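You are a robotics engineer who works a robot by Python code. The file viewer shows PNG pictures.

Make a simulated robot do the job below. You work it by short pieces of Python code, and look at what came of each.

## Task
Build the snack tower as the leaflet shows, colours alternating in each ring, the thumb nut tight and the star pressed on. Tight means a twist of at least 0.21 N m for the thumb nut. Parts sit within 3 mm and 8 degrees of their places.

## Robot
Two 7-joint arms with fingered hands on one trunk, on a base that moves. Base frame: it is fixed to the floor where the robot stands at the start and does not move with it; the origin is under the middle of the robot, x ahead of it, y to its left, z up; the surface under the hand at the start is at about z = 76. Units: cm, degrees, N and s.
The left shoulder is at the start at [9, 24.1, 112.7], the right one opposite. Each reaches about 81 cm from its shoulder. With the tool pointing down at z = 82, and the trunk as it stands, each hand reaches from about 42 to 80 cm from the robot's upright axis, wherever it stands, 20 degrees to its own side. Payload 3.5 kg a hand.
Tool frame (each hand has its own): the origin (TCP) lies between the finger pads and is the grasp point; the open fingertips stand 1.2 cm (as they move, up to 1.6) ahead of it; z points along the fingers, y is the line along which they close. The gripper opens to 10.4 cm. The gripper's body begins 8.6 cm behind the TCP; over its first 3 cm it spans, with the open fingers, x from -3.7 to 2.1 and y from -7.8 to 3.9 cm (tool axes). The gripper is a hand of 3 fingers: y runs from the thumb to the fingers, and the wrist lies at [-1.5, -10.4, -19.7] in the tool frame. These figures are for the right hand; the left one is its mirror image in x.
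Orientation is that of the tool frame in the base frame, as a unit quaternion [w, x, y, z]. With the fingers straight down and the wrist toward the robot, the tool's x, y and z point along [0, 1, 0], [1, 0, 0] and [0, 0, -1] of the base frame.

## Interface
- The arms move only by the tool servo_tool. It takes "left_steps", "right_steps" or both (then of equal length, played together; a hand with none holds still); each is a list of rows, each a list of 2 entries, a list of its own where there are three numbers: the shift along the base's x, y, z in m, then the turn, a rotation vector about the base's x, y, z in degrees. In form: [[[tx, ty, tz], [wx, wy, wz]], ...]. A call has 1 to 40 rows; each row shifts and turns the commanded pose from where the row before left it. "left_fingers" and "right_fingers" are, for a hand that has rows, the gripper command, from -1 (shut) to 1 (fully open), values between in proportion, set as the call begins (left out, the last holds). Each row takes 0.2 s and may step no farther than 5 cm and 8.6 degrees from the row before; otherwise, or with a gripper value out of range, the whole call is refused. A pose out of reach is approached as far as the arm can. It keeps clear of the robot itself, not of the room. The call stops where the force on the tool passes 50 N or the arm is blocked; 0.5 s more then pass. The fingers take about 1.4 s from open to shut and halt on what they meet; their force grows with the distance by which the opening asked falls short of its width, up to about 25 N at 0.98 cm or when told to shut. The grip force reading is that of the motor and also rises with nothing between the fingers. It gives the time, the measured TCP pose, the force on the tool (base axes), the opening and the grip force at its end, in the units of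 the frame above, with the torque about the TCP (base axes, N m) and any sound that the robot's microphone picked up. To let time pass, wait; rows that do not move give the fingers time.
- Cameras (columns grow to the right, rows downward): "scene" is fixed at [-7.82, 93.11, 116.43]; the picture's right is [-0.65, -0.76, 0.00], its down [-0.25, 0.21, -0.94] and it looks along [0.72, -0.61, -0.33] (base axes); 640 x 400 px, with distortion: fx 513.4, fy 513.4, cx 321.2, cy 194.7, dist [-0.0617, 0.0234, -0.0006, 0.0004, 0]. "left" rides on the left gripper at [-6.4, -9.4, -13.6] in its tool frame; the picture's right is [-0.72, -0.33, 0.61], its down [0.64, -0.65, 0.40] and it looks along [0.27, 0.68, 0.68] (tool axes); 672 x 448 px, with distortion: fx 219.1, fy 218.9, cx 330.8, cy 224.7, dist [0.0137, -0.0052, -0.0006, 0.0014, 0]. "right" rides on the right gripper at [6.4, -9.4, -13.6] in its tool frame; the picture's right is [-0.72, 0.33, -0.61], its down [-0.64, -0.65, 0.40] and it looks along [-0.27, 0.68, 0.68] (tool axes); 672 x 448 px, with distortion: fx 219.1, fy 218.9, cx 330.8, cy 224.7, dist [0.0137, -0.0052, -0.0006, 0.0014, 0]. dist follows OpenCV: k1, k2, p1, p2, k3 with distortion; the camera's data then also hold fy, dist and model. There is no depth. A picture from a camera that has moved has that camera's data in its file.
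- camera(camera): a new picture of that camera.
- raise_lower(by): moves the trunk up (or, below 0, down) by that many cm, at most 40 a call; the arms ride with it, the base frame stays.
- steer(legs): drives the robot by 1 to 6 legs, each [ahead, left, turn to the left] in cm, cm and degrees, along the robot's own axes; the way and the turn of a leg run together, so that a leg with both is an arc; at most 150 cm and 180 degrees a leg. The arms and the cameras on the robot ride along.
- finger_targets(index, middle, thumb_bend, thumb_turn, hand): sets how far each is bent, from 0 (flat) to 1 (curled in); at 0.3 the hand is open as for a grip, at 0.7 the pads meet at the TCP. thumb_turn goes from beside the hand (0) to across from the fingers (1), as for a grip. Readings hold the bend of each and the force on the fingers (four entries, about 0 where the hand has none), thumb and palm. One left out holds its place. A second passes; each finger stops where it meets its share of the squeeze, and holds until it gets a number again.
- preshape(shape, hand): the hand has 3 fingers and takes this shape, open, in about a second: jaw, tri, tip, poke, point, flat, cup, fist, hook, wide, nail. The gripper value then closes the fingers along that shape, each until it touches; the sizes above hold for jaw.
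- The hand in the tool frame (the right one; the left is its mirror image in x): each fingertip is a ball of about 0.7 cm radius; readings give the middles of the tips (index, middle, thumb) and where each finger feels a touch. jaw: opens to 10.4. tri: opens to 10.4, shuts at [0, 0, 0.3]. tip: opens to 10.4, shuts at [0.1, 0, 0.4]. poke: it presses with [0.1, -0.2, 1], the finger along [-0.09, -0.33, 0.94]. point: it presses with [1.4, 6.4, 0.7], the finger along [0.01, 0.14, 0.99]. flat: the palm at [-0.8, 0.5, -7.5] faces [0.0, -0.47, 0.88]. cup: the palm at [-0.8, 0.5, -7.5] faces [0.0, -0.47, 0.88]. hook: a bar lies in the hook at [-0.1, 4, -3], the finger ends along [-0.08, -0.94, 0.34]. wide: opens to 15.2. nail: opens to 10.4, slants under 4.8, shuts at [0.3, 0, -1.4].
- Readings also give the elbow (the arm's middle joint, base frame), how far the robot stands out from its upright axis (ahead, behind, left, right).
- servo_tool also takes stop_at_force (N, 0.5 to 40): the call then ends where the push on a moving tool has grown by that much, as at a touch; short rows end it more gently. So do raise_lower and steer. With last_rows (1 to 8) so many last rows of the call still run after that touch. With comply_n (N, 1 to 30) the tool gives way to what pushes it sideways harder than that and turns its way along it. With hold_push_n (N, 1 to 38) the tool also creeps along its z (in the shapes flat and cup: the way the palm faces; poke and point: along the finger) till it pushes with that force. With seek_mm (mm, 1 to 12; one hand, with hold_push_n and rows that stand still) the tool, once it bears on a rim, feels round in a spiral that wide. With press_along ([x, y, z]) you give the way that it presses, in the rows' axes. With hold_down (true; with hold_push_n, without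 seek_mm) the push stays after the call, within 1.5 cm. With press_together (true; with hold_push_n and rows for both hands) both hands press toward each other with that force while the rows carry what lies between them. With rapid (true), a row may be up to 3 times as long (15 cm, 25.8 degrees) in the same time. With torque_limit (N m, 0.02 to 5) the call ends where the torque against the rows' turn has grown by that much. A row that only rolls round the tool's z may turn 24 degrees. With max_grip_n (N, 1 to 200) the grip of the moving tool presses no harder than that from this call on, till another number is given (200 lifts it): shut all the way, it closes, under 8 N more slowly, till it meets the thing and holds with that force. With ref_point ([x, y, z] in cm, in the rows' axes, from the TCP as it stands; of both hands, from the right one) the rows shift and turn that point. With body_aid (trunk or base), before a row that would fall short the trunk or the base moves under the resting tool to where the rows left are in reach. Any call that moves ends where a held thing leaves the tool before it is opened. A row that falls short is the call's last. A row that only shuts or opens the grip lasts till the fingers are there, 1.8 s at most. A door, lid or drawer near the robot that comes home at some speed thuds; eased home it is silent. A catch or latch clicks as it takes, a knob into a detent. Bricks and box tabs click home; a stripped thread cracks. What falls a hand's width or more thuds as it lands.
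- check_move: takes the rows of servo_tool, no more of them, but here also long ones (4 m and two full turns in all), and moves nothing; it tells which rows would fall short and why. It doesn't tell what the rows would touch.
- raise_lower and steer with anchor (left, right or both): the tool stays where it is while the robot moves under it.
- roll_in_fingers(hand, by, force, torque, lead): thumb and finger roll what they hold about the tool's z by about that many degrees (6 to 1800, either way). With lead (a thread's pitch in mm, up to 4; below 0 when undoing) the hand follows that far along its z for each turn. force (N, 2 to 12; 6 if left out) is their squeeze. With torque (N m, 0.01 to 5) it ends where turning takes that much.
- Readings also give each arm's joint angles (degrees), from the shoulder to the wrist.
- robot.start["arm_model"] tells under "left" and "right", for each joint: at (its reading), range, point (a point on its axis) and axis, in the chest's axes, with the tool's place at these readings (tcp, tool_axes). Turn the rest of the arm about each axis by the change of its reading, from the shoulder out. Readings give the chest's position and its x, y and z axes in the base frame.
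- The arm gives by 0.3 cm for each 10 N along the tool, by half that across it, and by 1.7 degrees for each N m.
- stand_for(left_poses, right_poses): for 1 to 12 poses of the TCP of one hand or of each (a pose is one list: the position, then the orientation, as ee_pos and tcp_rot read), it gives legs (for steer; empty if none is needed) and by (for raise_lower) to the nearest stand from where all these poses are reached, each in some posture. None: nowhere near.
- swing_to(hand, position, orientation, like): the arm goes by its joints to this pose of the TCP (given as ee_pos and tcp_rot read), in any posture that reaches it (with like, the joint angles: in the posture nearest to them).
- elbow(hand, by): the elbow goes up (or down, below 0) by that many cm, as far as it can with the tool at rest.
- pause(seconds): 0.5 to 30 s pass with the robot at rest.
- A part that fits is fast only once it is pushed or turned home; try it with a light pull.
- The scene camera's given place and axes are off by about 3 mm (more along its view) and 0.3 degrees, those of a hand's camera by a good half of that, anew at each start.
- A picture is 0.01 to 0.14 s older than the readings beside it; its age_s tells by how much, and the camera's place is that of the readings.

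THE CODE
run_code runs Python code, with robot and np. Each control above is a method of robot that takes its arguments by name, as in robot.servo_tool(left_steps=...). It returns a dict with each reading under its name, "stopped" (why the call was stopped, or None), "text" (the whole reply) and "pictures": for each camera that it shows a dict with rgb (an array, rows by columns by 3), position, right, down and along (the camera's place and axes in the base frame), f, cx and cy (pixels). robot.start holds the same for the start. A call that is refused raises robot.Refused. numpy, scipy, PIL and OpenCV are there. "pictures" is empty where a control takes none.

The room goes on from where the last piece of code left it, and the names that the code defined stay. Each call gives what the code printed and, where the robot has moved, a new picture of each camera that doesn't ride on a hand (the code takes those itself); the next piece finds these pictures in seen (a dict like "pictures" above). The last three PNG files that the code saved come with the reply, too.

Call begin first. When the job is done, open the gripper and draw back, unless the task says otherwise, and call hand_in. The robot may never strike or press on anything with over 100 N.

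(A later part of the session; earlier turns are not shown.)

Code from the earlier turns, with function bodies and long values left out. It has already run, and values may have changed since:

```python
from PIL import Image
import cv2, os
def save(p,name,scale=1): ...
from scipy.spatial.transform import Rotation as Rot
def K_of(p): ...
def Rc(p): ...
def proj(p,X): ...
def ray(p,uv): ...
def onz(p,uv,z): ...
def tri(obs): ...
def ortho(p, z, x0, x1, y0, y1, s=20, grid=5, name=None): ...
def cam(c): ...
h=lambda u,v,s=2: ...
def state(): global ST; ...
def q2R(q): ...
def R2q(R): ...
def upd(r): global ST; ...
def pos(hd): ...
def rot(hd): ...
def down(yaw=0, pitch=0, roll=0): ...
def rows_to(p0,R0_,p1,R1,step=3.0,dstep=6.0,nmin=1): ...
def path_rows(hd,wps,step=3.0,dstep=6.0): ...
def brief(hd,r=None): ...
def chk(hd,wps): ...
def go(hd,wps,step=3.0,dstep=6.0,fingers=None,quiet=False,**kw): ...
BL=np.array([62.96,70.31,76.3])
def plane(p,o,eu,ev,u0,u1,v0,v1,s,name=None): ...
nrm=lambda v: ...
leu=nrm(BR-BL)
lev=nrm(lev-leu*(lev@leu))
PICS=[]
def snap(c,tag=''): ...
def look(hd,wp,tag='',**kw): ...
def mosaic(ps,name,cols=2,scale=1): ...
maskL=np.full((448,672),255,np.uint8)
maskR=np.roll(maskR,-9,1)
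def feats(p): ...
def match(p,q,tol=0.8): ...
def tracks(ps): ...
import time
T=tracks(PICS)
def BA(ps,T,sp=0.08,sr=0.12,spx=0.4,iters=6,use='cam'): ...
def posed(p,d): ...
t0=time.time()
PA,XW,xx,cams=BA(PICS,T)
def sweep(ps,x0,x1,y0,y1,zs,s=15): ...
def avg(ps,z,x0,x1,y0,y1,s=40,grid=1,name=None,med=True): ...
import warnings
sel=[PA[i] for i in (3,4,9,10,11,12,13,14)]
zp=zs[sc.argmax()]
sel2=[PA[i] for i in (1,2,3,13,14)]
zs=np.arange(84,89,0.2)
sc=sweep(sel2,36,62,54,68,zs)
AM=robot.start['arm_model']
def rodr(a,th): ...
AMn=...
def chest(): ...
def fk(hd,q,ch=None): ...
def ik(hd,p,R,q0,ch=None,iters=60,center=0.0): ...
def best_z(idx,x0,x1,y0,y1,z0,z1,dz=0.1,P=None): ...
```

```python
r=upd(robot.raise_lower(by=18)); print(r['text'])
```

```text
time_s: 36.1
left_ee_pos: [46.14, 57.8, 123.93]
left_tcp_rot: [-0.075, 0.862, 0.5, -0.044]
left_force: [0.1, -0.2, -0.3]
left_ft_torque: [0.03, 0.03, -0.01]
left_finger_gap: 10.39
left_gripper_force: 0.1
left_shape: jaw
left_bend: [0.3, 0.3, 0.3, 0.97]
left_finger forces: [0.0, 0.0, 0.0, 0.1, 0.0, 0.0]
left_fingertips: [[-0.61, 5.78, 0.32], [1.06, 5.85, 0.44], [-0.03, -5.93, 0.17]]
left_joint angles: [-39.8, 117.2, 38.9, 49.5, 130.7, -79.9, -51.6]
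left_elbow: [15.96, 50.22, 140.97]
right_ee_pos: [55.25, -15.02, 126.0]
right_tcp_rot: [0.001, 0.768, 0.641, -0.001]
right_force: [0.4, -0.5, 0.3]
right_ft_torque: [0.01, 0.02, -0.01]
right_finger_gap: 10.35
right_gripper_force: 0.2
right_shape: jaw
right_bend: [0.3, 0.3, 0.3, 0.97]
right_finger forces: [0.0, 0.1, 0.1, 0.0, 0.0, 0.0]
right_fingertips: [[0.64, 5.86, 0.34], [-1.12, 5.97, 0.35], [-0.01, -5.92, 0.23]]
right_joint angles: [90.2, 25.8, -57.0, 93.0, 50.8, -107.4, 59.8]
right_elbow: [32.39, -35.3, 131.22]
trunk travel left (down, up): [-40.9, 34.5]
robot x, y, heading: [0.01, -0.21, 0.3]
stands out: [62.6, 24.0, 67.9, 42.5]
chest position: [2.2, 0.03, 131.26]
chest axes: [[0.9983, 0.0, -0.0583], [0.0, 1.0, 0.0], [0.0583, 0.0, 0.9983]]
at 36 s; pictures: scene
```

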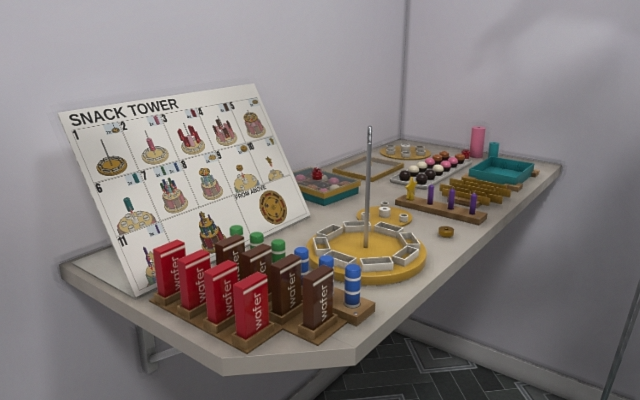

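```python
wpsL=[([42,48,114],down(-70,-10)),([40,42,114],down(-105,-15))]
ps=[]
for wp in wpsL:
    c=chk('left',[wp]).split('\n')[0]; print(c)
    if c.startswith('every'): ps.append(look('left',wp)); print(ps[-1]['tcp'],ps[-1]['position'])
mosaic(ps,'a.png',cols=1,scale=1.7)
```

```text
every row is in reach
left pos [ 42.1   48.02 114.14] yaw -70.1 z [-0.06  0.17 -0.98] F [0.4, -0.7, 0.7] gap 10.39 gf 0.0 J [-42.5, 107.9, 39.5, 78.7, 129.3, -76.7, -74.0] elb [13.77, 52.57, 136.88] stop: None
[ 42.09  48.05 114.14] [ 33.9   52.39 129.22]
every row is in reach
left pos [ 39.84  41.85 113.98] yaw -105.2 z [ 0.07  0.25 -0.97] F [0.0, -0.3, -0.3] gap 10.39 gf 0.1 J [-43.3, 112.5, 41.2, 90.9, 127.6, -82.7, -92.5] elb [15.26, 51.44, 138.88] stop: None
[ 39.86  41.85 113.99] [ 35.27  49.15 129.49]
at 41 s; pictures: scene, a.png
```

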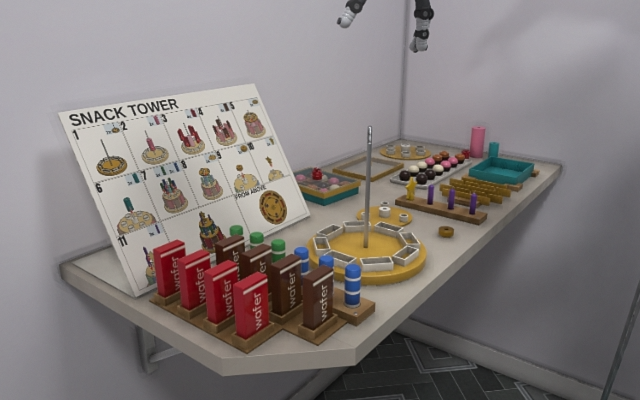

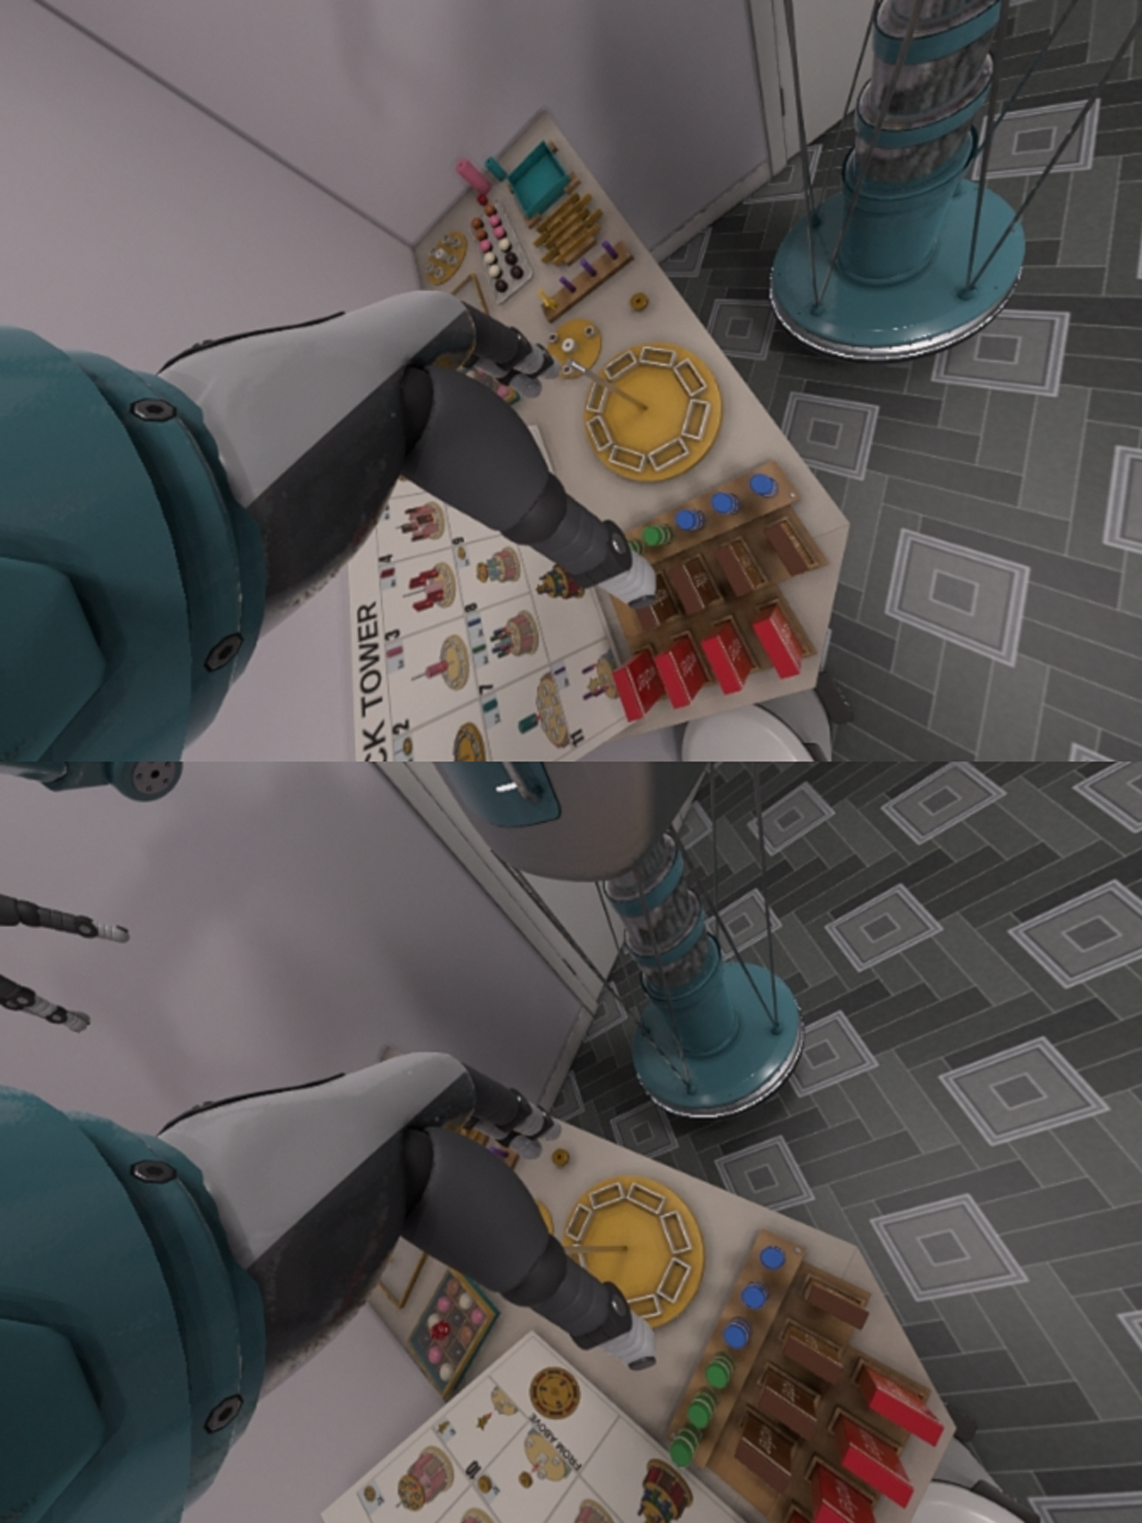

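```python
TH=12.3; ROD=np.array([49.33,34.48,0]); RT=Rot.from_euler('z',TH,degrees=True)
def W(u,v,z=0): return RT.apply([u,v,z])+ROD
def U(p): return RT.inv().apply(np.array(p,float)-ROD)
def sd_box(P,c,hs):
    d=np.abs(P-c)-hs; return np.linalg.norm(np.maximum(d,0),axis=1)+np.minimum(d.max(1),0)
def sd_cyl(P,c,r,z0,z1):
    d=np.c_[np.linalg.norm(P[:,:2]-c,axis=1)-r,np.abs(P[:,2]-(z0+z1)/2)-(z1-z0)/2]; return np.linalg.norm(np.maximum(d,0),axis=1)+np.minimum(d.max(1),0)
ln=np.cross(leu,lev)
OBS={'table':lambda P:sd_box(P,[14,-22,74.5],[27,62,1.3]),'back':lambda P:39-P[:,0],'side':lambda P:P[:,1]+83.5,
 'rod':lambda P:sd_cyl(P,[0,0],.4,76,99.6),'wafers':lambda P:sd_box(P,[3,25.8,80],[12,6,4.2]),'rolls':lambda P:sd_box(P,[3,16.8,80],[12.5,1.2,3]),
 'candles':lambda P:sd_box(P,[-1,-28.5,79],[9.5,1.8,4]),'low':lambda P:sd_box(P,[14,-45,78],[25,38,2.5]),'pink':lambda P:sd_cyl(P,U([76.17,-38.98,0])[:2],1.9,76,84.6),
 'leaf':lambda P:sd_box((RT.apply(P)+ROD-BL)@np.array([leu,lev,ln]).T,[20.3,15,0],[20.8,15.3,.4])}
def hand_spheres(hd):
    S=[([0,-2,-3],1.4),([0,-3.6,-6],1.9),([-.3,-4.3,-9],2.6),([-.3,2.5,-3],1.9),([-.3,3,-6],2.1),([-.6,0.5,-10],3.2),([-1,-3,-11.5],3.8),([-1.5,-6,-14.5],4.3),([-1.5,-10.4,-19.7],5.2),([6.4,-9.4,-13.6],2.4),([5,-10,-16],2.2)]
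    C=np.array([s[0] for s in S],float); 
    if hd=='left': C[:,0]*=-1
    return C,np.array([s[1] for s in S]),['th1','th2','th3','f1','f2','palm','palm2','flange','wrist','cam','cam2']
def body(hd,q,ch=None):
    t,R,P,A=fk(hd,q,ch); C,r,n=hand_spheres(hd); C=C@R.T+t; wr=C[8]
    el=P[3]; sh=P[1]
    ex=[el+(wr-el)*f for f in (.25,.5,.75)]+[el]+[sh+(el-sh)*f for f in (0,.35,.7)]
    return np.vstack([C,ex]),np.r_[r,[6.5,5.5,5.2,7.5,7,7,7]],n+['fa1','fa2','fa3','elbow','sh','ua1','ua2']
def clear(hd,q,ch=None,skip=(),top=1):
    C,r,n=body(hd,q,ch); P=U(C); out=[]
    for k,f in OBS.items():
        if k in skip: continue
        d=f(P)-r; i=d.argmin(); out.append((round(float(d[i]),1),k,n[i]))
    out.sort(); return out[0] if top==1 else out[:top]
def sim(hd,wps,ch=None,q0=None,skip=(),start=None):
    q=np.array(ST[hd+'_joint angles'] if q0 is None else q0,float); p,R=(pos(hd),rot(hd)) if start is None else start; worst=(99,); emax=0
    for p1,R1 in wps:
        p1=p if p1 is None else np.array(p1,float); R1=R if R1 is None else R1
        w=(R1*R.inv()).as_rotvec(); n=len(rows_to(p,R,p1,R1,3,8))
        for i in range(1,n+1):
            q,e=ik(hd,p+(p1-p)*i/n,Rot.from_rotvec(w*i/n)*R,q,ch); emax=max(emax,e); worst=min(worst,clear(hd,q,ch,skip))
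        p,R=p1,R1
    return worst,round(emax,2),q.round(0)
def safe_go(hd,wps,minc=1.5,skip=(),**kw):
    if isinstance(wps,tuple): wps=[wps]
    c=chk(hd,wps).split('\n')[0]; s=sim(hd,wps,skip=skip)
    if not c.startswith('every') or s[0][0]<minc:
        print('NOT MOVED',c,s); return None
    r=go(hd,wps,**kw); print('   clr',clear(hd,ST[hd+'_joint angles'],skip=skip),'pred',s[0]); return r
ps=[]
for wp in [([46,46,108],down(-90,-15,0)),([46,50,106],down(-60,0,20)),([44,50,106],down(-20,-25,-20)),([46,44,108],down(20,-25,15)),([46,42,108],down(50,-20,0)),([46,36,108],down(70,-10,-20))]:
    if safe_go('left',wp): upd(robot.pause(seconds=.5)); ps.append(snap('left'))
mosaic(ps,'a.png')
```

```text
left pos [ 46.01  46.   107.88] yaw -90.0 z [ 0.    0.26 -0.96] F [-0.3, -0.2, 0.1] gap 10.39 gf 0.0 J [-60.3, 121.6, 41.9, 68.6, 135.4, -73.5, -95.9] elb [20.6, 48.76, 136.96] stop: None
   clr (11.6, 'rod', 'f1') pred (11.7, 'rod', 'f1')
left pos [ 46.15  50.13 106.15] yaw -60.2 z [ 0.29  0.16 -0.94] F [0.6, -0.2, 0.3] gap 10.39 gf 0.1 J [-51.0, 96.3, 38.3, 86.2, 129.0, -44.0, -85.2] elb [9.46, 54.08, 132.29] stop: None
   clr (14.2, 'rod', 'f1') pred (11.9, 'rod', 'f1')
left pos [ 43.94  49.99 105.83] yaw -19.9 z [-0.49 -0.18 -0.85] F [0.7, -0.3, -0.1] gap 10.39 gf 0.1 J [-63.5, 121.2, 31.0, 57.3, 146.0, -66.1, -33.9] elb [20.31, 49.21, 136.59] stop: None
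   clr (15.2, 'rod', 'f1') pred (14.2, 'rod', 'f1')
left pos [ 46.03  43.94 108.19] yaw 20.2 z [-0.47  0.1  -0.88] F [0.6, -0.2, -0.6] gap 10.39 gf 0.1 J [-43.0, 140.4, 12.2, 90.1, 109.9, -49.9, 38.6] elb [23.08, 42.93, 145.83] stop: None
   clr (12.3, 'rod', 'f1') pred (12.2, 'rod', 'f1')
left pos [ 45.9   42.05 107.91] yaw 50.1 z [-0.23 -0.26 -0.94] F [-0.2, 0.0, 0.6] gap 10.39 gf 0.0 J [-37.9, 133.6, 12.1, 98.4, 102.0, -49.0, 81.3] elb [20.04, 45.71, 145.64] stop: None
   clr (12.4, 'rod', 'f1') pred (12.4, 'rod', 'f1')
left pos [ 46.19  35.87 108.14] yaw 69.7 z [ 0.27 -0.28 -0.92] F [-0.8, 0.4, -0.2] gap 10.39 gf 0.2 J [-37.7, 130.8, 17.4, 122.2, 62.6, -55.3, 151.9] elb [19.47, 46.41, 144.86] stop: None
   clr (10.0, 'rod', 'f1') pred (10.1, 'rod', 'f1')
at 55 s; pictures: scene, a.png
```

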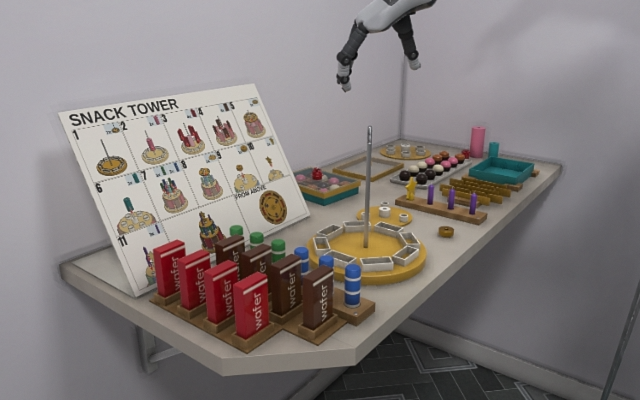

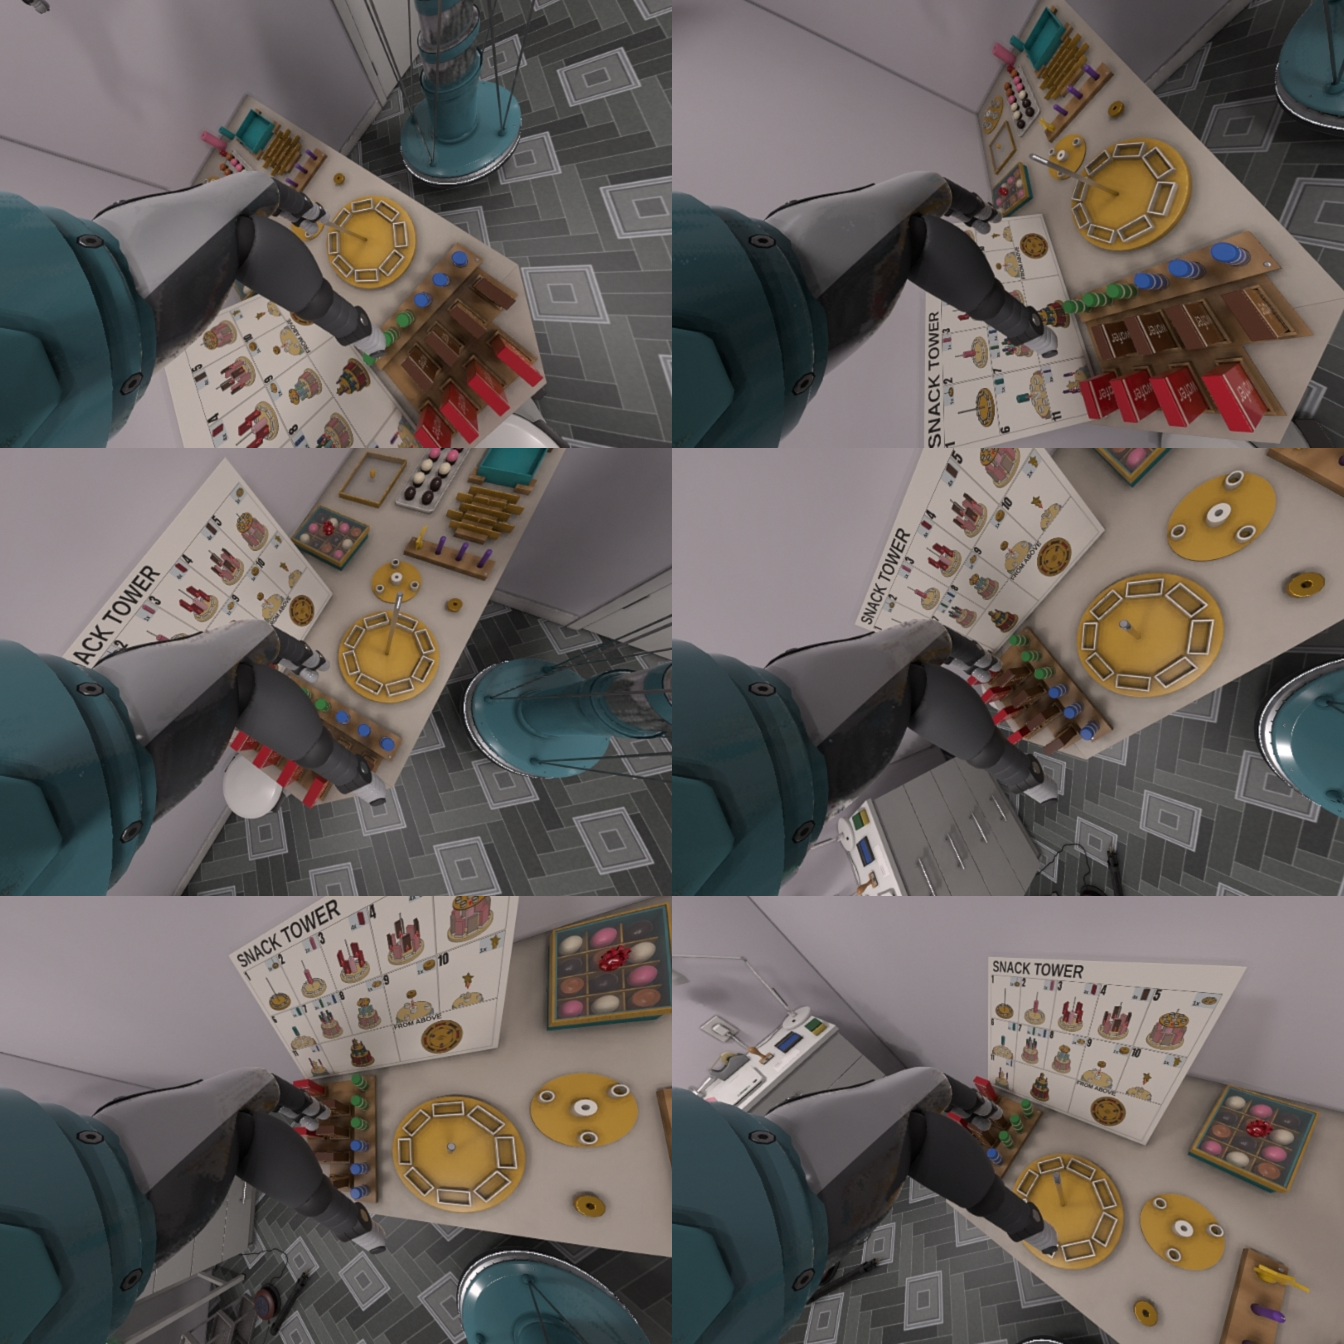

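```python
safe_go('left',([35,55,112],down(0,0)))
ps=[]
for wp in [([52,5,108],down(0,-10)),([50,18,108],down(10,-20,-15)),([46,20,108],down(-35,-20,0)),([48,24,108],down(-60,-15,15)),([50,16,108],down(45,-10,20)),([50,18,108],down(80,-15,0))]:
    if safe_go('right',wp): upd(robot.pause(seconds=.5)); ps.append(snap('right'))
mosaic(ps,'a.png')
```

```text
left pos [ 35.    55.05 111.99] yaw -0.3 z [-0. -0. -1.] F [0.5, 0.6, 0.3] gap 10.39 gf 0.0 J [-7.2, 139.9, -47.9, 108.6, 47.5, 20.4, 76.3] elb [9.63, 45.27, 152.72] stop: None
   clr (26.2, 'rod', 'f1') pred (11.5, 'rod', 'f1')
right pos [ 51.82   5.11 108.  ] yaw 0.3 z [-0.18  0.   -0.98] F [-0.4, -0.6, -0.3] gap 10.35 gf 0.1 J [79.8, 0.7, -75.0, 75.3, 47.6, -91.0, 68.5] elb [33.75, -21.78, 124.57] stop: None
   clr (24.6, 'side', 'elbow') pred (12.7, 'side', 'elbow')
NOT MOVED right hand would fall short: row 2, 3 (row 2: joint 2 at its end (1 is at the shoulder); short by 0.7 cm and 1.0 degrees; no clear posture reaches the last pose from here; it does with the base 7.1 cm ahead and 7.1 to the left; it does with the tool turned by [25.0, -16.0, -2.0] degrees about the base axes; with body_aid the robot looks for a place from which the rows are in reach) ((21.1, 'rod', 'f1'), np.float64(5.49), array([ 89., -21., -87.,  45.,  62., -85.,  55.]))
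NOT MOVED right hand would fall short: row 3, 4 (row 3: joint 2 at its end (1 is at the shoulder); short by 0.6 cm and 1.0 degrees; no clear posture reaches the last pose from here; it does with the base 7.1 cm ahead and 7.1 to the left; it does with the tool turned by [12.0, -8.0, -5.0] degrees about the base axes; with body_aid the robot looks for a place from which the rows are in reach) ((19.8, 'rod', 'th1'), np.float64(3.72), array([ 93., -21., -92.,  52.,  74., -88., 112.]))
NOT MOVED right hand would fall short: row 5, 6, 7 (row 5: joint 2 at its end (1 is at the shoulder); short by 2.2 cm and 8.0 degrees; no clear posture reaches the last pose from here; it does with the base 7.1 cm ahead and 7.1 to the left; it does with the tool turned by [29.0, -9.0, 0.0] degrees about the base axes; with body_aid the robot looks for a place from which the rows are in reach) ((19.5, 'rod', 'th1'), np.float64(8.79), array([ 84., -21., -82.,  55.,  52., -95., 148.]))
right pos [ 50.14  15.86 107.72] yaw 44.9 z [-0.36  0.13 -0.93] F [0.7, -0.3, 0.2] gap 10.35 gf 0.1 J [83.1, -9.0, -78.8, 48.8, 85.3, -62.3, 17.3] elb [32.98, -16.8, 126.72] stop: None
   clr (18.4, 'rod', 'f1') pred (18.4, 'rod', 'f1')
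NOT MOVED right hand would fall short: row 4, 5 (row 4: joint 2 at its end (1 is at the shoulder); short by 0.6 cm and 8.0 degrees; no clear posture reaches the last pose from here; it does with the base 10.0 cm ahead and 0.0 to the left; it does with the tool turned by [30.0, -5.0, 0.0] degrees about the base axes; with body_aid the robot looks for a place from which the rows are in reach) ((15.8, 'rod', 'f1'), np.float64(1.63), array([ 91., -21., -90.,  35.,  97., -65., -25.]))
at 64 s; pictures: scene, a.png
```

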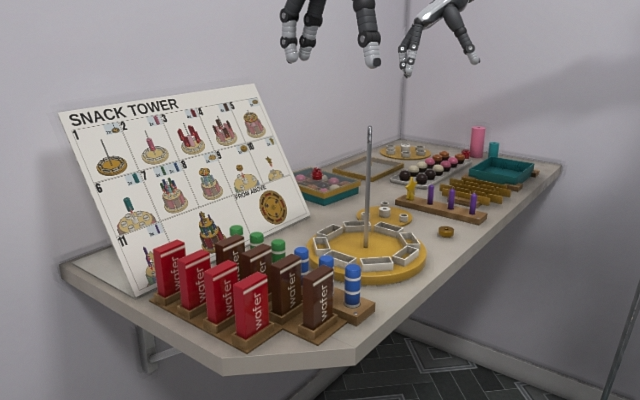

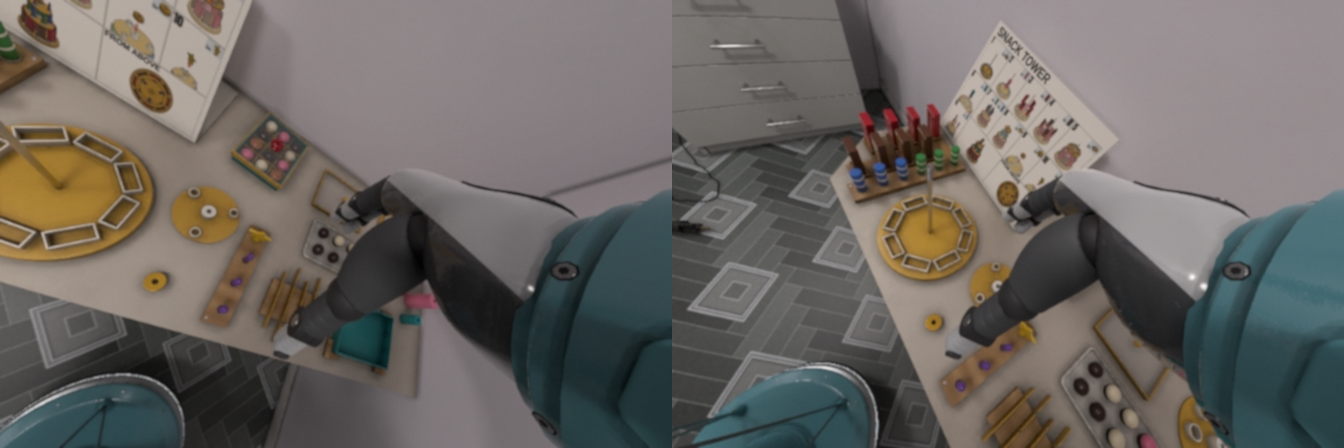

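```python
ps=[]
for wp in [([45,6,106],down(80,-15,0)),([48,4,105],down(25,-20,-15)),([48,6,106],down(-30,-10,10)),([50,2,106],down(-55,-5,0))]:
    if safe_go('right',wp): upd(robot.pause(seconds=.5)); ps.append(snap('right'))
def match(p,q,tol=0.8):
    u1,d1,r1=feats(p);u2,d2,r2=feats(q)
    D=2-2*d1@d2.T; i,j=np.nonzero(D<0.32); d=D[i,j]
    b=q['position']-p['position']
    n=np.cross(r1[i],r2[j]); nn=np.linalg.norm(n,axis=1)+1e-9
    t=(np.cross(b,r2[j])*n).sum(1)/nn**2; z=p['position'][2]+t*r1[i,2]
    ok=(np.abs(n@b)/nn<tol)&(t>8)&(z>74.5)&(z<105); i,j,d=i[ok],j[ok],d[ok]
    o=np.argsort(d); bi={};si={};bj={}
    for k in o:
        if i[k] not in bi: bi[i[k]]=(j[k],d[k])
        elif i[k] not in si: si[i[k]]=d[k]
        bj.setdefault(j[k],i[k])
    return [(a,bb) for a,(bb,dd) in bi.items() if dd<0.16 and dd<0.5*si.get(a,4) and bj[bb]==a]
t0=time.time(); T=tracks(PICS); print(len(T),time.time()-t0)
cnt=np.zeros(len(PICS),int)
for X,obs in T:
    for a,_ in obs: cnt[a]+=1
print(cnt)
PA,XW,xx,cams=BA(PICS,T,sp=0.07,sr=0.07)
for a,p in enumerate(PA):
    Rt=q2R(p['q']); t=Rt.inv().apply(p['position']-p['tcp']); Rr=Rt.inv()*Rot.from_matrix(Rc(p).T)
    print(a,xx[6*(2+a):6*(3+a)],'| rel TCP',t,Rr.as_rotvec(degrees=True))
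```

```text
right pos [ 45.09   6.07 106.29] yaw 80.3 z [-0.05 -0.26 -0.96] F [-0.7, -0.3, 0.6] gap 10.35 gf 0.1 J [87.1, 6.2, -87.4, 77.5, 87.3, -69.1, -9.8] elb [34.09, -24.47, 128.31] stop: None
   clr (21.6, 'side', 'elbow') pred (19.2, 'rod', 'f1')
right pos [ 48.07   4.13 104.86] yaw 25.0 z [-0.19 -0.37 -0.91] F [-0.2, -0.2, 0.2] gap 10.35 gf 0.0 J [91.0, -2.1, -95.9, 73.6, 67.8, -82.5, 46.3] elb [33.86, -19.98, 129.56] stop: None
   clr (22.0, 'candles', 'f1') pred (21.7, 'side', 'elbow')
right pos [ 47.79   5.94 106.1 ] yaw -29.8 z [-0.06  0.24 -0.97] F [0.4, 0.0, 0.4] gap 10.35 gf 0.2 J [84.5, 2.1, -88.1, 87.2, 52.7, -94.6, 117.3] elb [33.91, -22.39, 126.55] stop: None
   clr (23.8, 'candles', 'f1') pred (22.2, 'candles', 'f1')
right pos [ 50.06   2.12 106.02] yaw -55.3 z [-0.05  0.07 -1.  ] F [-0.2, 0.5, -0.8] gap 10.35 gf 0.0 J [86.0, -6.8, -89.2, 67.1, 57.1, -108.5, 125.2] elb [33.28, -17.51, 127.56] stop: None
   clr (24.4, 'candles', 'f1') pred (23.7, 'candles', 'f1')
2030 31.821651697158813
[640 736 659 726 609  30  16  43  31 294 340 197 211 264 340 502 286 439 443 493 568 671 642 119 115  63  81 123  70]
median err 0.18234491739011927
left [ 0.15  0.16 -0.3   0.    0.04  0.07] sd [0.04 0.03 0.06 0.03 0.03 0.04]
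right [ 0.11  0.12 -0.1  -0.19  0.1  -0.27] sd [0.05 0.05 0.06 0.05 0.05 0.04]
0 [-0.02 -0.   -0.01  0.04 -0.02  0.08] | rel TCP [ -6.43  -9.72 -13.57] [ -38.93  -47.91 -134.28]
1 [-0.11  0.09  0.04  0.02 -0.03  0.04] | rel TCP [ -6.5  -9.6 -13.5] [ -38.85  -47.85 -134.27]
2 [-0.01 -0.02  0.02 -0.02  0.03 -0.07] | rel TCP [ -6.43  -9.81 -13.52] [ -38.71  -48.11 -134.28]
3 [-0.01  0.06 -0.05  0.05  0.04  0.08] | rel TCP [ -6.47  -9.78 -13.52] [ -38.78  -47.89 -134.36]
4 [ 0.14  0.   -0.01  0.02  0.09 -0.1 ] | rel TCP [ -6.33  -9.82 -13.67] [ -38.84  -47.93 -134.34]
5 [-0.02  0.02  0.07 -0.02  0.01 -0.04] | rel TCP [  6.33  -9.55 -13.7 ] [-39.21  47.55 134.15]
6 [-0.07 -0.03 -0.01  0.03 -0.05  0.03] | rel TCP [  6.18  -9.68 -13.49] [-39.17  47.68 134.21]
7 [ 0.02 -0.04  0.07  0.01  0.07  0.  ] | rel TCP [  6.14  -9.66 -13.53] [-39.06  47.75 134.18]
8 [-0.08 -0.05 -0.01  0.03 -0.05 -0.06] | rel TCP [  6.32  -9.59 -13.58] [-39.23  47.45 134.13]
9 [ 0.11 -0.05  0.02 -0.1   0.02  0.01] | rel TCP [ -6.56  -9.76 -13.62] [ -38.82  -47.91 -134.32]
10 [-0.01  0.04 -0.07 -0.01 -0.01  0.06] | rel TCP [ -6.39  -9.74 -13.68] [ -38.75  -47.87 -134.29]
11 [ 0.08 -0.04 -0.05  0.03  0.    0.  ] | rel TCP [ -6.63  -9.74 -13.56] [ -39.    -47.76 -134.29]
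12 [ 0.06  0.02  0.03 -0.02  0.03 -0.  ] | rel TCP [ -6.4   -9.73 -13.6 ] [ -38.86  -47.78 -134.51]
13 [-0.02  0.    0.04  0.02  0.05 -0.06] | rel TCP [ -6.3   -9.74 -13.59] [ -38.75  -47.84 -134.43]
14 [ 0.01  0.02  0.07  0.05 -0.04  0.03] | rel TCP [ -6.29  -9.71 -13.63] [ -38.71  -47.68 -134.33]
15 [-0.03  0.01 -0.01 -0.13  0.02 -0.1 ] | rel TCP [ -6.35  -9.82 -13.65] [ -38.88  -47.89 -134.45]
16 [ 0.02 -0.01 -0.04 -0.01 -0.04  0.02] | rel TCP [ -6.41  -9.97 -13.6 ] [ -38.77  -47.88 -134.26]
17 [-0.02 -0.07  0.1  -0.02 -0.03 -0.03] | rel TCP [ -6.32  -9.9  -13.63] [ -38.62  -47.87 -134.24]
18 [-0.   -0.   -0.02  0.05 -0.01 -0.04] | rel TCP [ -6.43  -9.8  -13.59] [ -38.93  -47.83 -134.3 ]
19 [-0.06 -0.   -0.08 -0.01  0.05  0.04] | rel TCP [ -6.45  -9.81 -13.65] [ -38.92  -47.81 -134.18]
20 [-0.02  0.03  0.    0.   -0.07  0.02] | rel TCP [ -6.44  -9.77 -13.61] [ -38.86  -47.77 -134.29]
21 [-0.12 -0.07 -0.07 -0.04 -0.04  0.01] | rel TCP [ -6.51  -9.84 -13.63] [ -38.75  -47.78 -134.33]
22 [ 0.04  0.02  0.03  0.09 -0.02  0.01] | rel TCP [ -6.41  -9.85 -13.5 ] [ -38.66  -47.91 -134.33]
23 [ 0.04  0.03 -0.1   0.04 -0.   -0.03] | rel TCP [  6.21  -9.51 -13.56] [-39.23  47.65 134.25]
24 [0.06 0.02 0.02 0.03 0.04 0.01] | rel TCP [  6.34  -9.57 -13.62] [-39.02  47.66 134.16]
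25 [-0.02 -0.03  0.06 -0.04 -0.06  0.04] | rel TCP [  6.15  -9.52 -13.69] [-38.94  47.56 134.29]
26 [ 0.01  0.05  0.02 -0.08  0.03 -0.  ] | rel TCP [  6.22  -9.72 -13.63] [-39.15  47.68 134.19]
27 [ 0.02  0.05 -0.02 -0.05  0.03  0.  ] | rel TCP [  6.32  -9.64 -13.59] [-39.16  47.66 134.12]
28 [ 0.06  0.   -0.12  0.02  0.    0.01] | rel TCP [  6.1   -9.56 -13.72] [-38.92  47.72 134.3 ]
at 75 s; pictures: scene
```

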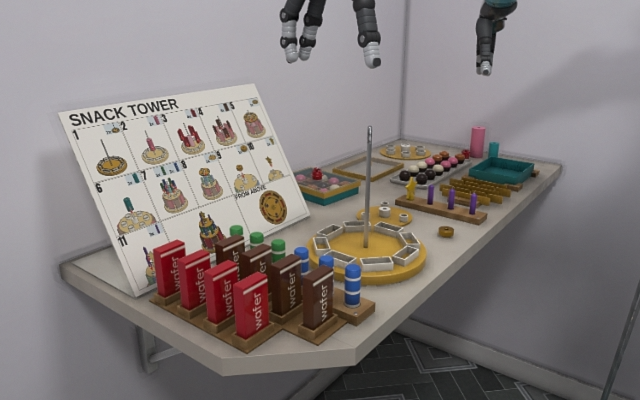

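```python
HE={}
for c in ['left','right']:
    ts=[];Rs=[]
    for p in PA:
        if p['cam']==c:
            Rt=q2R(p['q']); ts.append(Rt.inv().apply(p['position']-p['tcp'])); Rs.append((Rt.inv()*Rot.from_matrix(Rc(p).T)).as_quat())
    HE[c]=(np.mean(ts,0),Rot.from_quat(Rs).mean()); print(c,HE[c][0],HE[c][1].as_rotvec(degrees=True))
MOUNT={c:xx[6*i:6*i+6] for i,c in enumerate(cams)}
# map descriptors
MD=[];MI=[]
for j,(X,obs) in enumerate(T):
    for a,uv in obs:
        f=PICS[a]['feat']; k=np.argmin(np.abs(f[0]-uv).sum(1)); MD.append(f[1][k]); MI.append(j)
MD=np.array(MD);MI=np.array(MI)
err=np.array([np.mean([np.linalg.norm(proj(PA[a],XW[j])-uv) for a,uv in obs]) for j,(X,obs) in enumerate(T)])
GOOD=err<0.45; print(GOOD.sum())
def setpose(p,t,R):
    q=dict(p); q['position']=np.array(t); q['right'],q['down'],q['along']=R.as_matrix().T; return q
def prior(p):
    c=p['cam']; a=posed(p,MOUNT[c]); Rt=q2R(p['q'])
    t=(a['position']+p['tcp']+Rt.apply(HE[c][0]))/2; R=Rot.from_quat([Rot.from_matrix(Rc(a).T).as_quat(),(Rt*HE[c][1]).as_quat()]).mean()
    return setpose(p,t,R)
def tcp_of(p):
    c=p['cam']; R=Rot.from_matrix(Rc(p).T)*HE[c][1].inv(); return p['position']-R.apply(HE[c][0]),R
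def loc(p,tol=5,verbose=True,sp=0.06,sr=0.07):
    q=prior(p) if p['cam']!='scene' else dict(p)
    q.pop('feat',None); uv,d,_=feats(q)
    D=2-2*d@MD.T; i,k=np.nonzero(D<0.16); j=MI[k]; dd=D[i,k]
    ok=GOOD[j]&(np.linalg.norm(proj(q,XW)[j]-uv[i],axis=1)<tol); i,j,dd=i[ok],j[ok],dd[ok]
    best={}
    for o in np.argsort(dd): best.setdefault(j[o],i[o])
    j=np.array(list(best.keys()),int); i=np.array(list(best.values()),int)
    x=np.zeros(6); pri=np.array([sp]*3+[sr]*3); med=0
    if len(j)>=6:
        for it,c in enumerate([3,2,1,.7,.7,.7]):
            f=lambda x:(proj(posed(q,x),XW[j])-uv[i])
            r=f(x); J=np.stack([(f(x+1e-3*np.eye(6)[m])-r)/1e-3 for m in range(6)],-1)
            e=np.linalg.norm(r,axis=1); w=1/(1+(e/c)**2)**2/0.5**2
            x-=np.linalg.solve(np.einsum('o,oik,oil->kl',w,J,J)+np.diag(1/pri**2),np.einsum('o,oik,oi->k',w,J,r)+x/pri**2)
        med=np.median(e)
    if verbose: print('loc n',len(j),'med %.2f'%med,'corr',x)
    return posed(q,x)
def orthoT(p,z,u0,u1,v0,v1,s):
    return plane(p,W(0,0,z),RT.apply([0,-1,0]),RT.apply([1,0,0]),-v1,-v0,u0,u1,s)
def avgT(ps,z,u0,u1,v0,v1,s=40,grid=1,name=None,marks=()):
    ims=[]
    for p in ps:
        im=orthoT(p,z,u0,u1,v0,v1,s).astype(np.float32)
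        if p['cam']!='scene' and len(ps)>1:
            m=orthoT({**p,'rgb':(maskL if p['cam']=='left' else maskR)},z,u0,u1,v0,v1,s); im[m<128]=np.nan
        ims.append(im)
    im=np.nan_to_num(np.nanmedian(ims,0)).astype(np.uint8).copy()
    px=lambda u,v:(int(round(((v1-v)*s-.5)*16)),int(round(((u1-u)*s-.5)*16)))
    if grid:
        for u in np.arange(np.ceil(u0/grid)*grid,u1+1e-6,grid):
            r=int(round((u1-u)*s-.5)); cv2.putText(im,'%g'%(u+0),(2,r+4),0,0.4,(0,255,255),1)
            for v in np.arange(np.ceil(v0/grid)*grid,v1+1e-6,grid):
                c=int(round((v1-v)*s-.5)); cv2.drawMarker(im,(c,r),(0,255,255),cv2.MARKER_CROSS,3,1)
        for v in np.arange(np.ceil(v0/grid)*grid,v1+1e-6,grid):
            c=int(round((v1-v)*s-.5)); cv2.putText(im,'%g'%(v+0),(c-8,12),0,0.4,(0,255,255),1)
    for m in marks:
        cv2.polylines(im,[np.array([px(a,b) for a,b in m],np.int32)],True,(0,255,0),1,cv2.LINE_AA,4)
    if name: Image.fromarray(im).save(name)
    return im
def sweepT(ps,u0,u1,v0,v1,z0,z1,dz=.1,s=20):
    zs=np.arange(z0,z1,dz); out=[]
    ps=[p for p in ps if (orthoT({**p,'rgb':(maskL if p['cam']=='left' else maskR if p['cam']=='right' else np.full((400,640),255,np.uint8))},(z0+z1)/2,u0,u1,v0,v1,3)>128).all()]
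    for z in zs:
        ims=np.array([cv2.cvtColor(orthoT(p,z,u0,u1,v0,v1,s),cv2.COLOR_RGB2GRAY).astype(np.float32) for p in ps])
        ims=np.array([i-cv2.GaussianBlur(i,(0,0),6) for i in ims]); out.append((ims.mean(0)**2).mean()/(ims**2).mean())
    out=np.array(out); k=int(np.clip(out.argmax(),1,len(zs)-2)); a,b,c=out[k-1:k+2]
    return round(float(zs[k]+dz*(a-c)/(2*(a-2*b+c))),2),round(float(b),2),len(ps)
PL=[p for p in PA if p['cam']=='left']
print('pocket',sweepT(PL,-10,10,-10,10,78.6,79.8),'nut',sweepT(PL,-9.5,-5.5,-19,-15,76.5,78.5),'hub',sweepT(PL,5.5,8.5,-19,-16,77.5,79),'edge',sweepT(PL,-13.5,-12,-25,5,75,77))
t0=time.time(); q=loc(PICS[20]); print(time.time()-t0, q['position']-PA[20]['position'])
avgT(PL,79.15,-11,11,-11,11,44,name='a.png'); avgT(PL,84.1,-11,17,13,33,40,name='b.png'); avgT(PL,78,-12,16,-33,-10,40,name='c.png');
```

```text
left [ -6.42  -9.78 -13.6 ] [ -38.81  -47.86 -134.32]
right [  6.23  -9.6  -13.61] [-39.11  47.64 134.2 ]
1610
pocket (79.07, 0.86, 6) nut (77.23, 0.6, 13) hub (78.03, 0.84, 13) edge (75.71, 0.9, 10)
loc n 675 med 0.18 corr [-0.02  0.01  0.   -0.02 -0.03  0.04]
17.47282338142395 [-0.    0.01  0.  ]
at 75 s; pictures: a.png, b.png, c.png
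```

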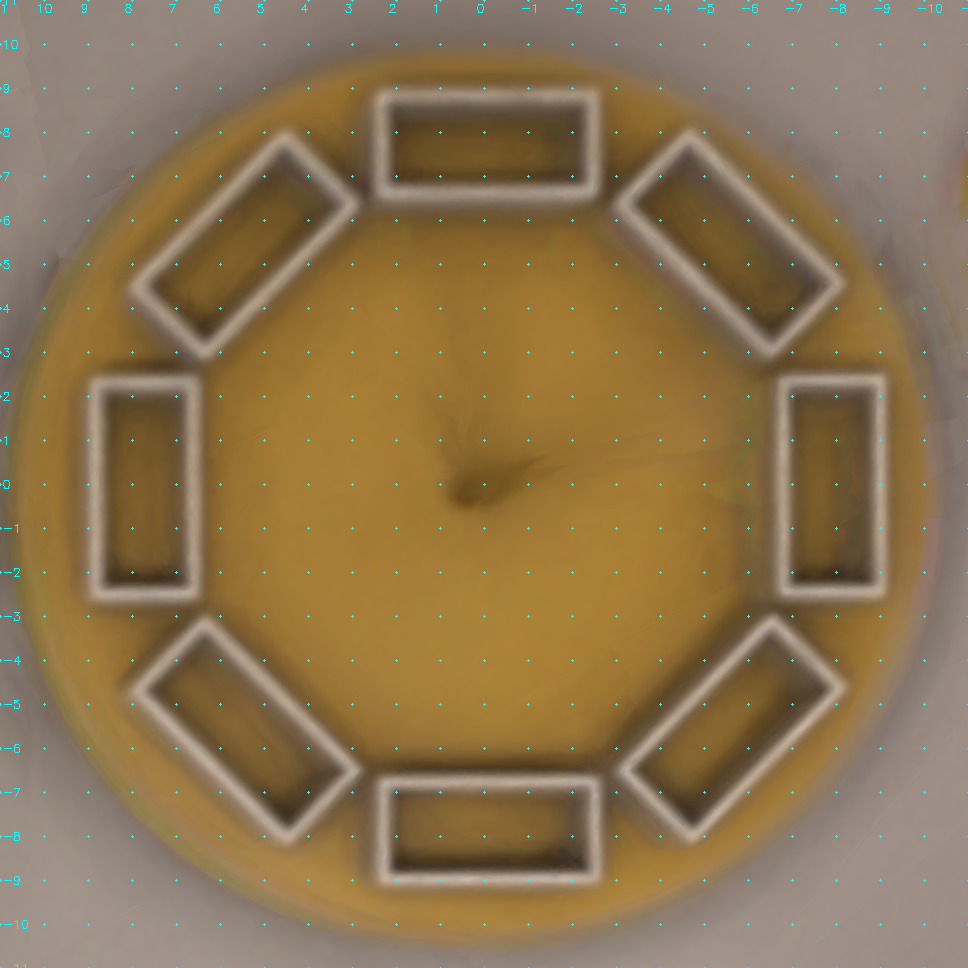

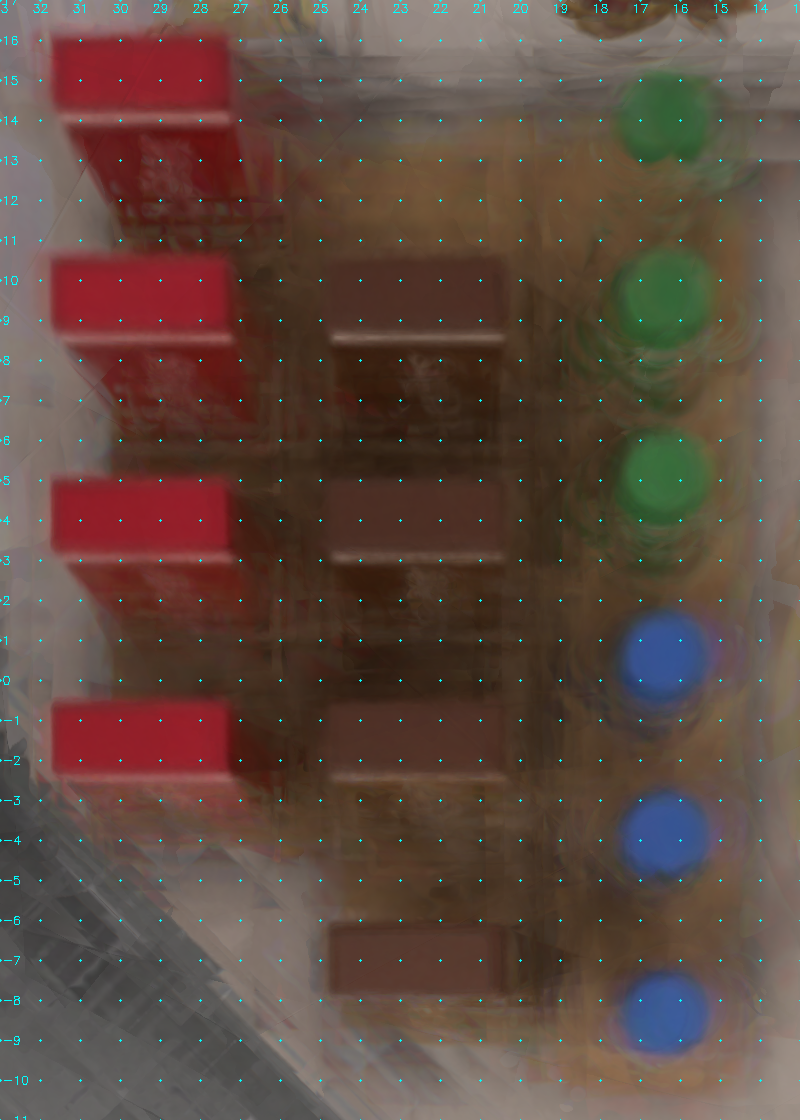

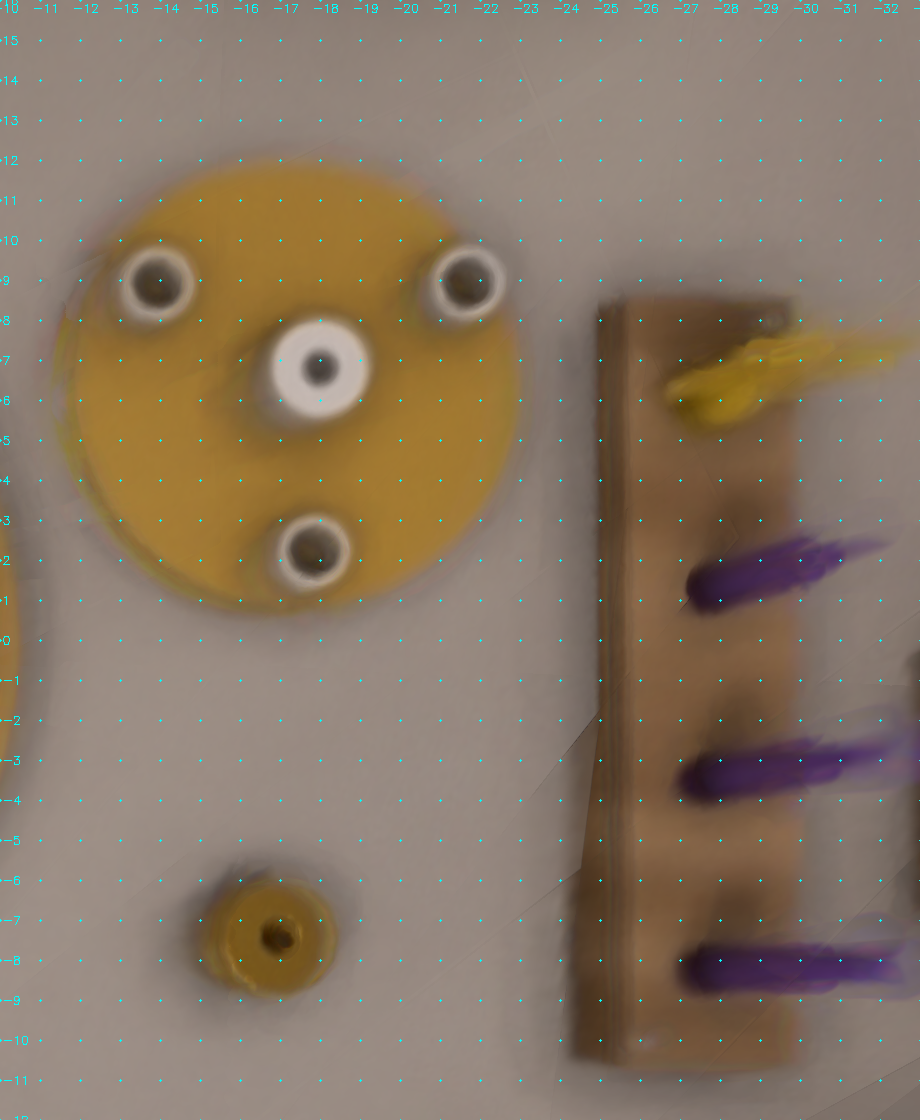

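```python
try:
    from threadpoolctl import threadpool_limits; threadpool_limits(1); print('tp ok')
except Exception as e: print(e)
cv2.setNumThreads(1)
t0=time.time(); q=loc(PICS[20]); print(time.time()-t0)
ROD=W(-0.06,-0.08); TH=12.45; RT=Rot.from_euler('z',TH,degrees=True); print(ROD)
def chest_at(u,v,hdg,zc):
    f=(zc-113)/18.3; fx=max(7.1-4.9*f,0); pit=max(11.26-7.92*f,0)
    Rz=Rot.from_euler('z',TH+hdg,degrees=True); return W(u,v,zc)+Rz.apply([fx,0,0]),(Rz*Rot.from_euler('y',pit,degrees=True)).as_matrix()
def side(hd,d,t):
    # approach heading d (table axes), tilt t from straight down; camera side up
    if hd=='right': return down(TH+d-90,0,0)*Rot.from_euler('y',t,degrees=True)
    return down(TH+d+90,0,0)*Rot.from_euler('y',-t,degrees=True)
print(side('right',-TH,40).as_matrix(),side('left',-TH,40).as_matrix())
def ik_all(hd,p,R,ch,n=10,skip=()):
    rng=np.random.default_rng(0); m=AMn[hd]; out=[]
    for k in range(n):
        q0=m['rng'][:,0]+(m['rng'][:,1]-m['rng'][:,0])*(.15+.7*rng.random(7))
        q,e=ik(hd,np.array(p,float),R,q0,ch,iters=70,center=0.5)
        if e<0.1:
            mar=np.min(np.minimum(q-m['rng'][:,0],m['rng'][:,1]-q))
            if not any(np.abs(q-o[1]).max()<15 for o in out): out.append((round(mar),q.round(0),clear(hd,q,ch,skip),U(fk(hd,q,ch)[2][3]).round(0)))
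    return sorted(out,key=lambda o:-o[0])
PINK=tri([(PA[6],proj(PICS[6],[105-403/16,20-1049/16,76])),(PA[8],proj(PICS[8],[105-364/16,20-1002/16,76]))])[0]; print(PINK,U(PINK))
for zc in (120,131):
  for d in (-30,-50):
    print(zc,d)
    for o in ik_all('right',[PINK[0],PINK[1],82.5],side('right',d,40),chest_at(-42,-32,0,zc),6,skip=('pink',)): print('  ',o)
```

```text
No module named 'threadpoolctl'
loc n 675 med 0.18 corr [-0.02  0.01  0.   -0.02 -0.03  0.04]
7.200476169586182
[49.29 34.39  0.  ]
[[ 0.77  0.    0.64]
 [ 0.   -1.    0.  ]
 [ 0.64  0.   -0.77]] [[-0.77  0.    0.64]
 [ 0.    1.   -0.  ]
 [-0.64  0.   -0.77]]
[ 76.11 -39.08  84.63] [ 10.35 -77.52  84.63]
120 -30
   (20, array([ 25.,  -3.,  13.,  90., 127.,  82., -63.]), (2.2, 'low', 'f1'), array([-23., -55.,  92.]))
   (12, array([ 28., -11.,  22.,  90., -61., -74., 112.]), (2.2, 'low', 'f1'), array([-22., -52.,  92.]))
   (2, array([100., -21., 143.,  90., -55.,  17.,  26.]), (2.2, 'low', 'f1'), array([ -6., -47., 118.]))
120 -50
   (14, array([ 39.,  -9.,  22.,  73., 110.,  88., -48.]), (2.2, 'low', 'f1'), array([-17., -52.,  95.]))
   (10, array([ 40., -13.,  28.,  73., -75., -85., 131.]), (2.2, 'low', 'f1'), array([-17., -51.,  96.]))
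   (2, array([ 95., -21., 135.,  73.,  -5.,  39.,  -8.]), (2.2, 'low', 'f1'), array([ -6., -47., 116.]))
131 -30
   (28, array([ 27.,   6.,   1.,  56., -48., -72., 144.]), (2.2, 'low', 'f1'), array([-23., -59., 104.]))
   (22, array([ 28.,  -1.,  14.,  56., 120.,  66., -41.]), (2.2, 'low', 'f1'), array([-23., -56., 105.]))
   (16, array([ 30.,  -7.,  27.,  56., -71., -60., 136.]), (2.2, 'low', 'f1'), array([-22., -54., 105.]))
   (15, array([ 31.,  -8.,  31.,  56., 106.,  58., -45.]), (2.2, 'low', 'f1'), array([-22., -53., 105.]))
   (3, array([ 59., -20., 102.,  56.,  29.,  28., -27.]), (2.2, 'low', 'f1'), array([-14., -48., 114.]))
131 -50
at 75 s; pictures: none, as the robot has not moved
```

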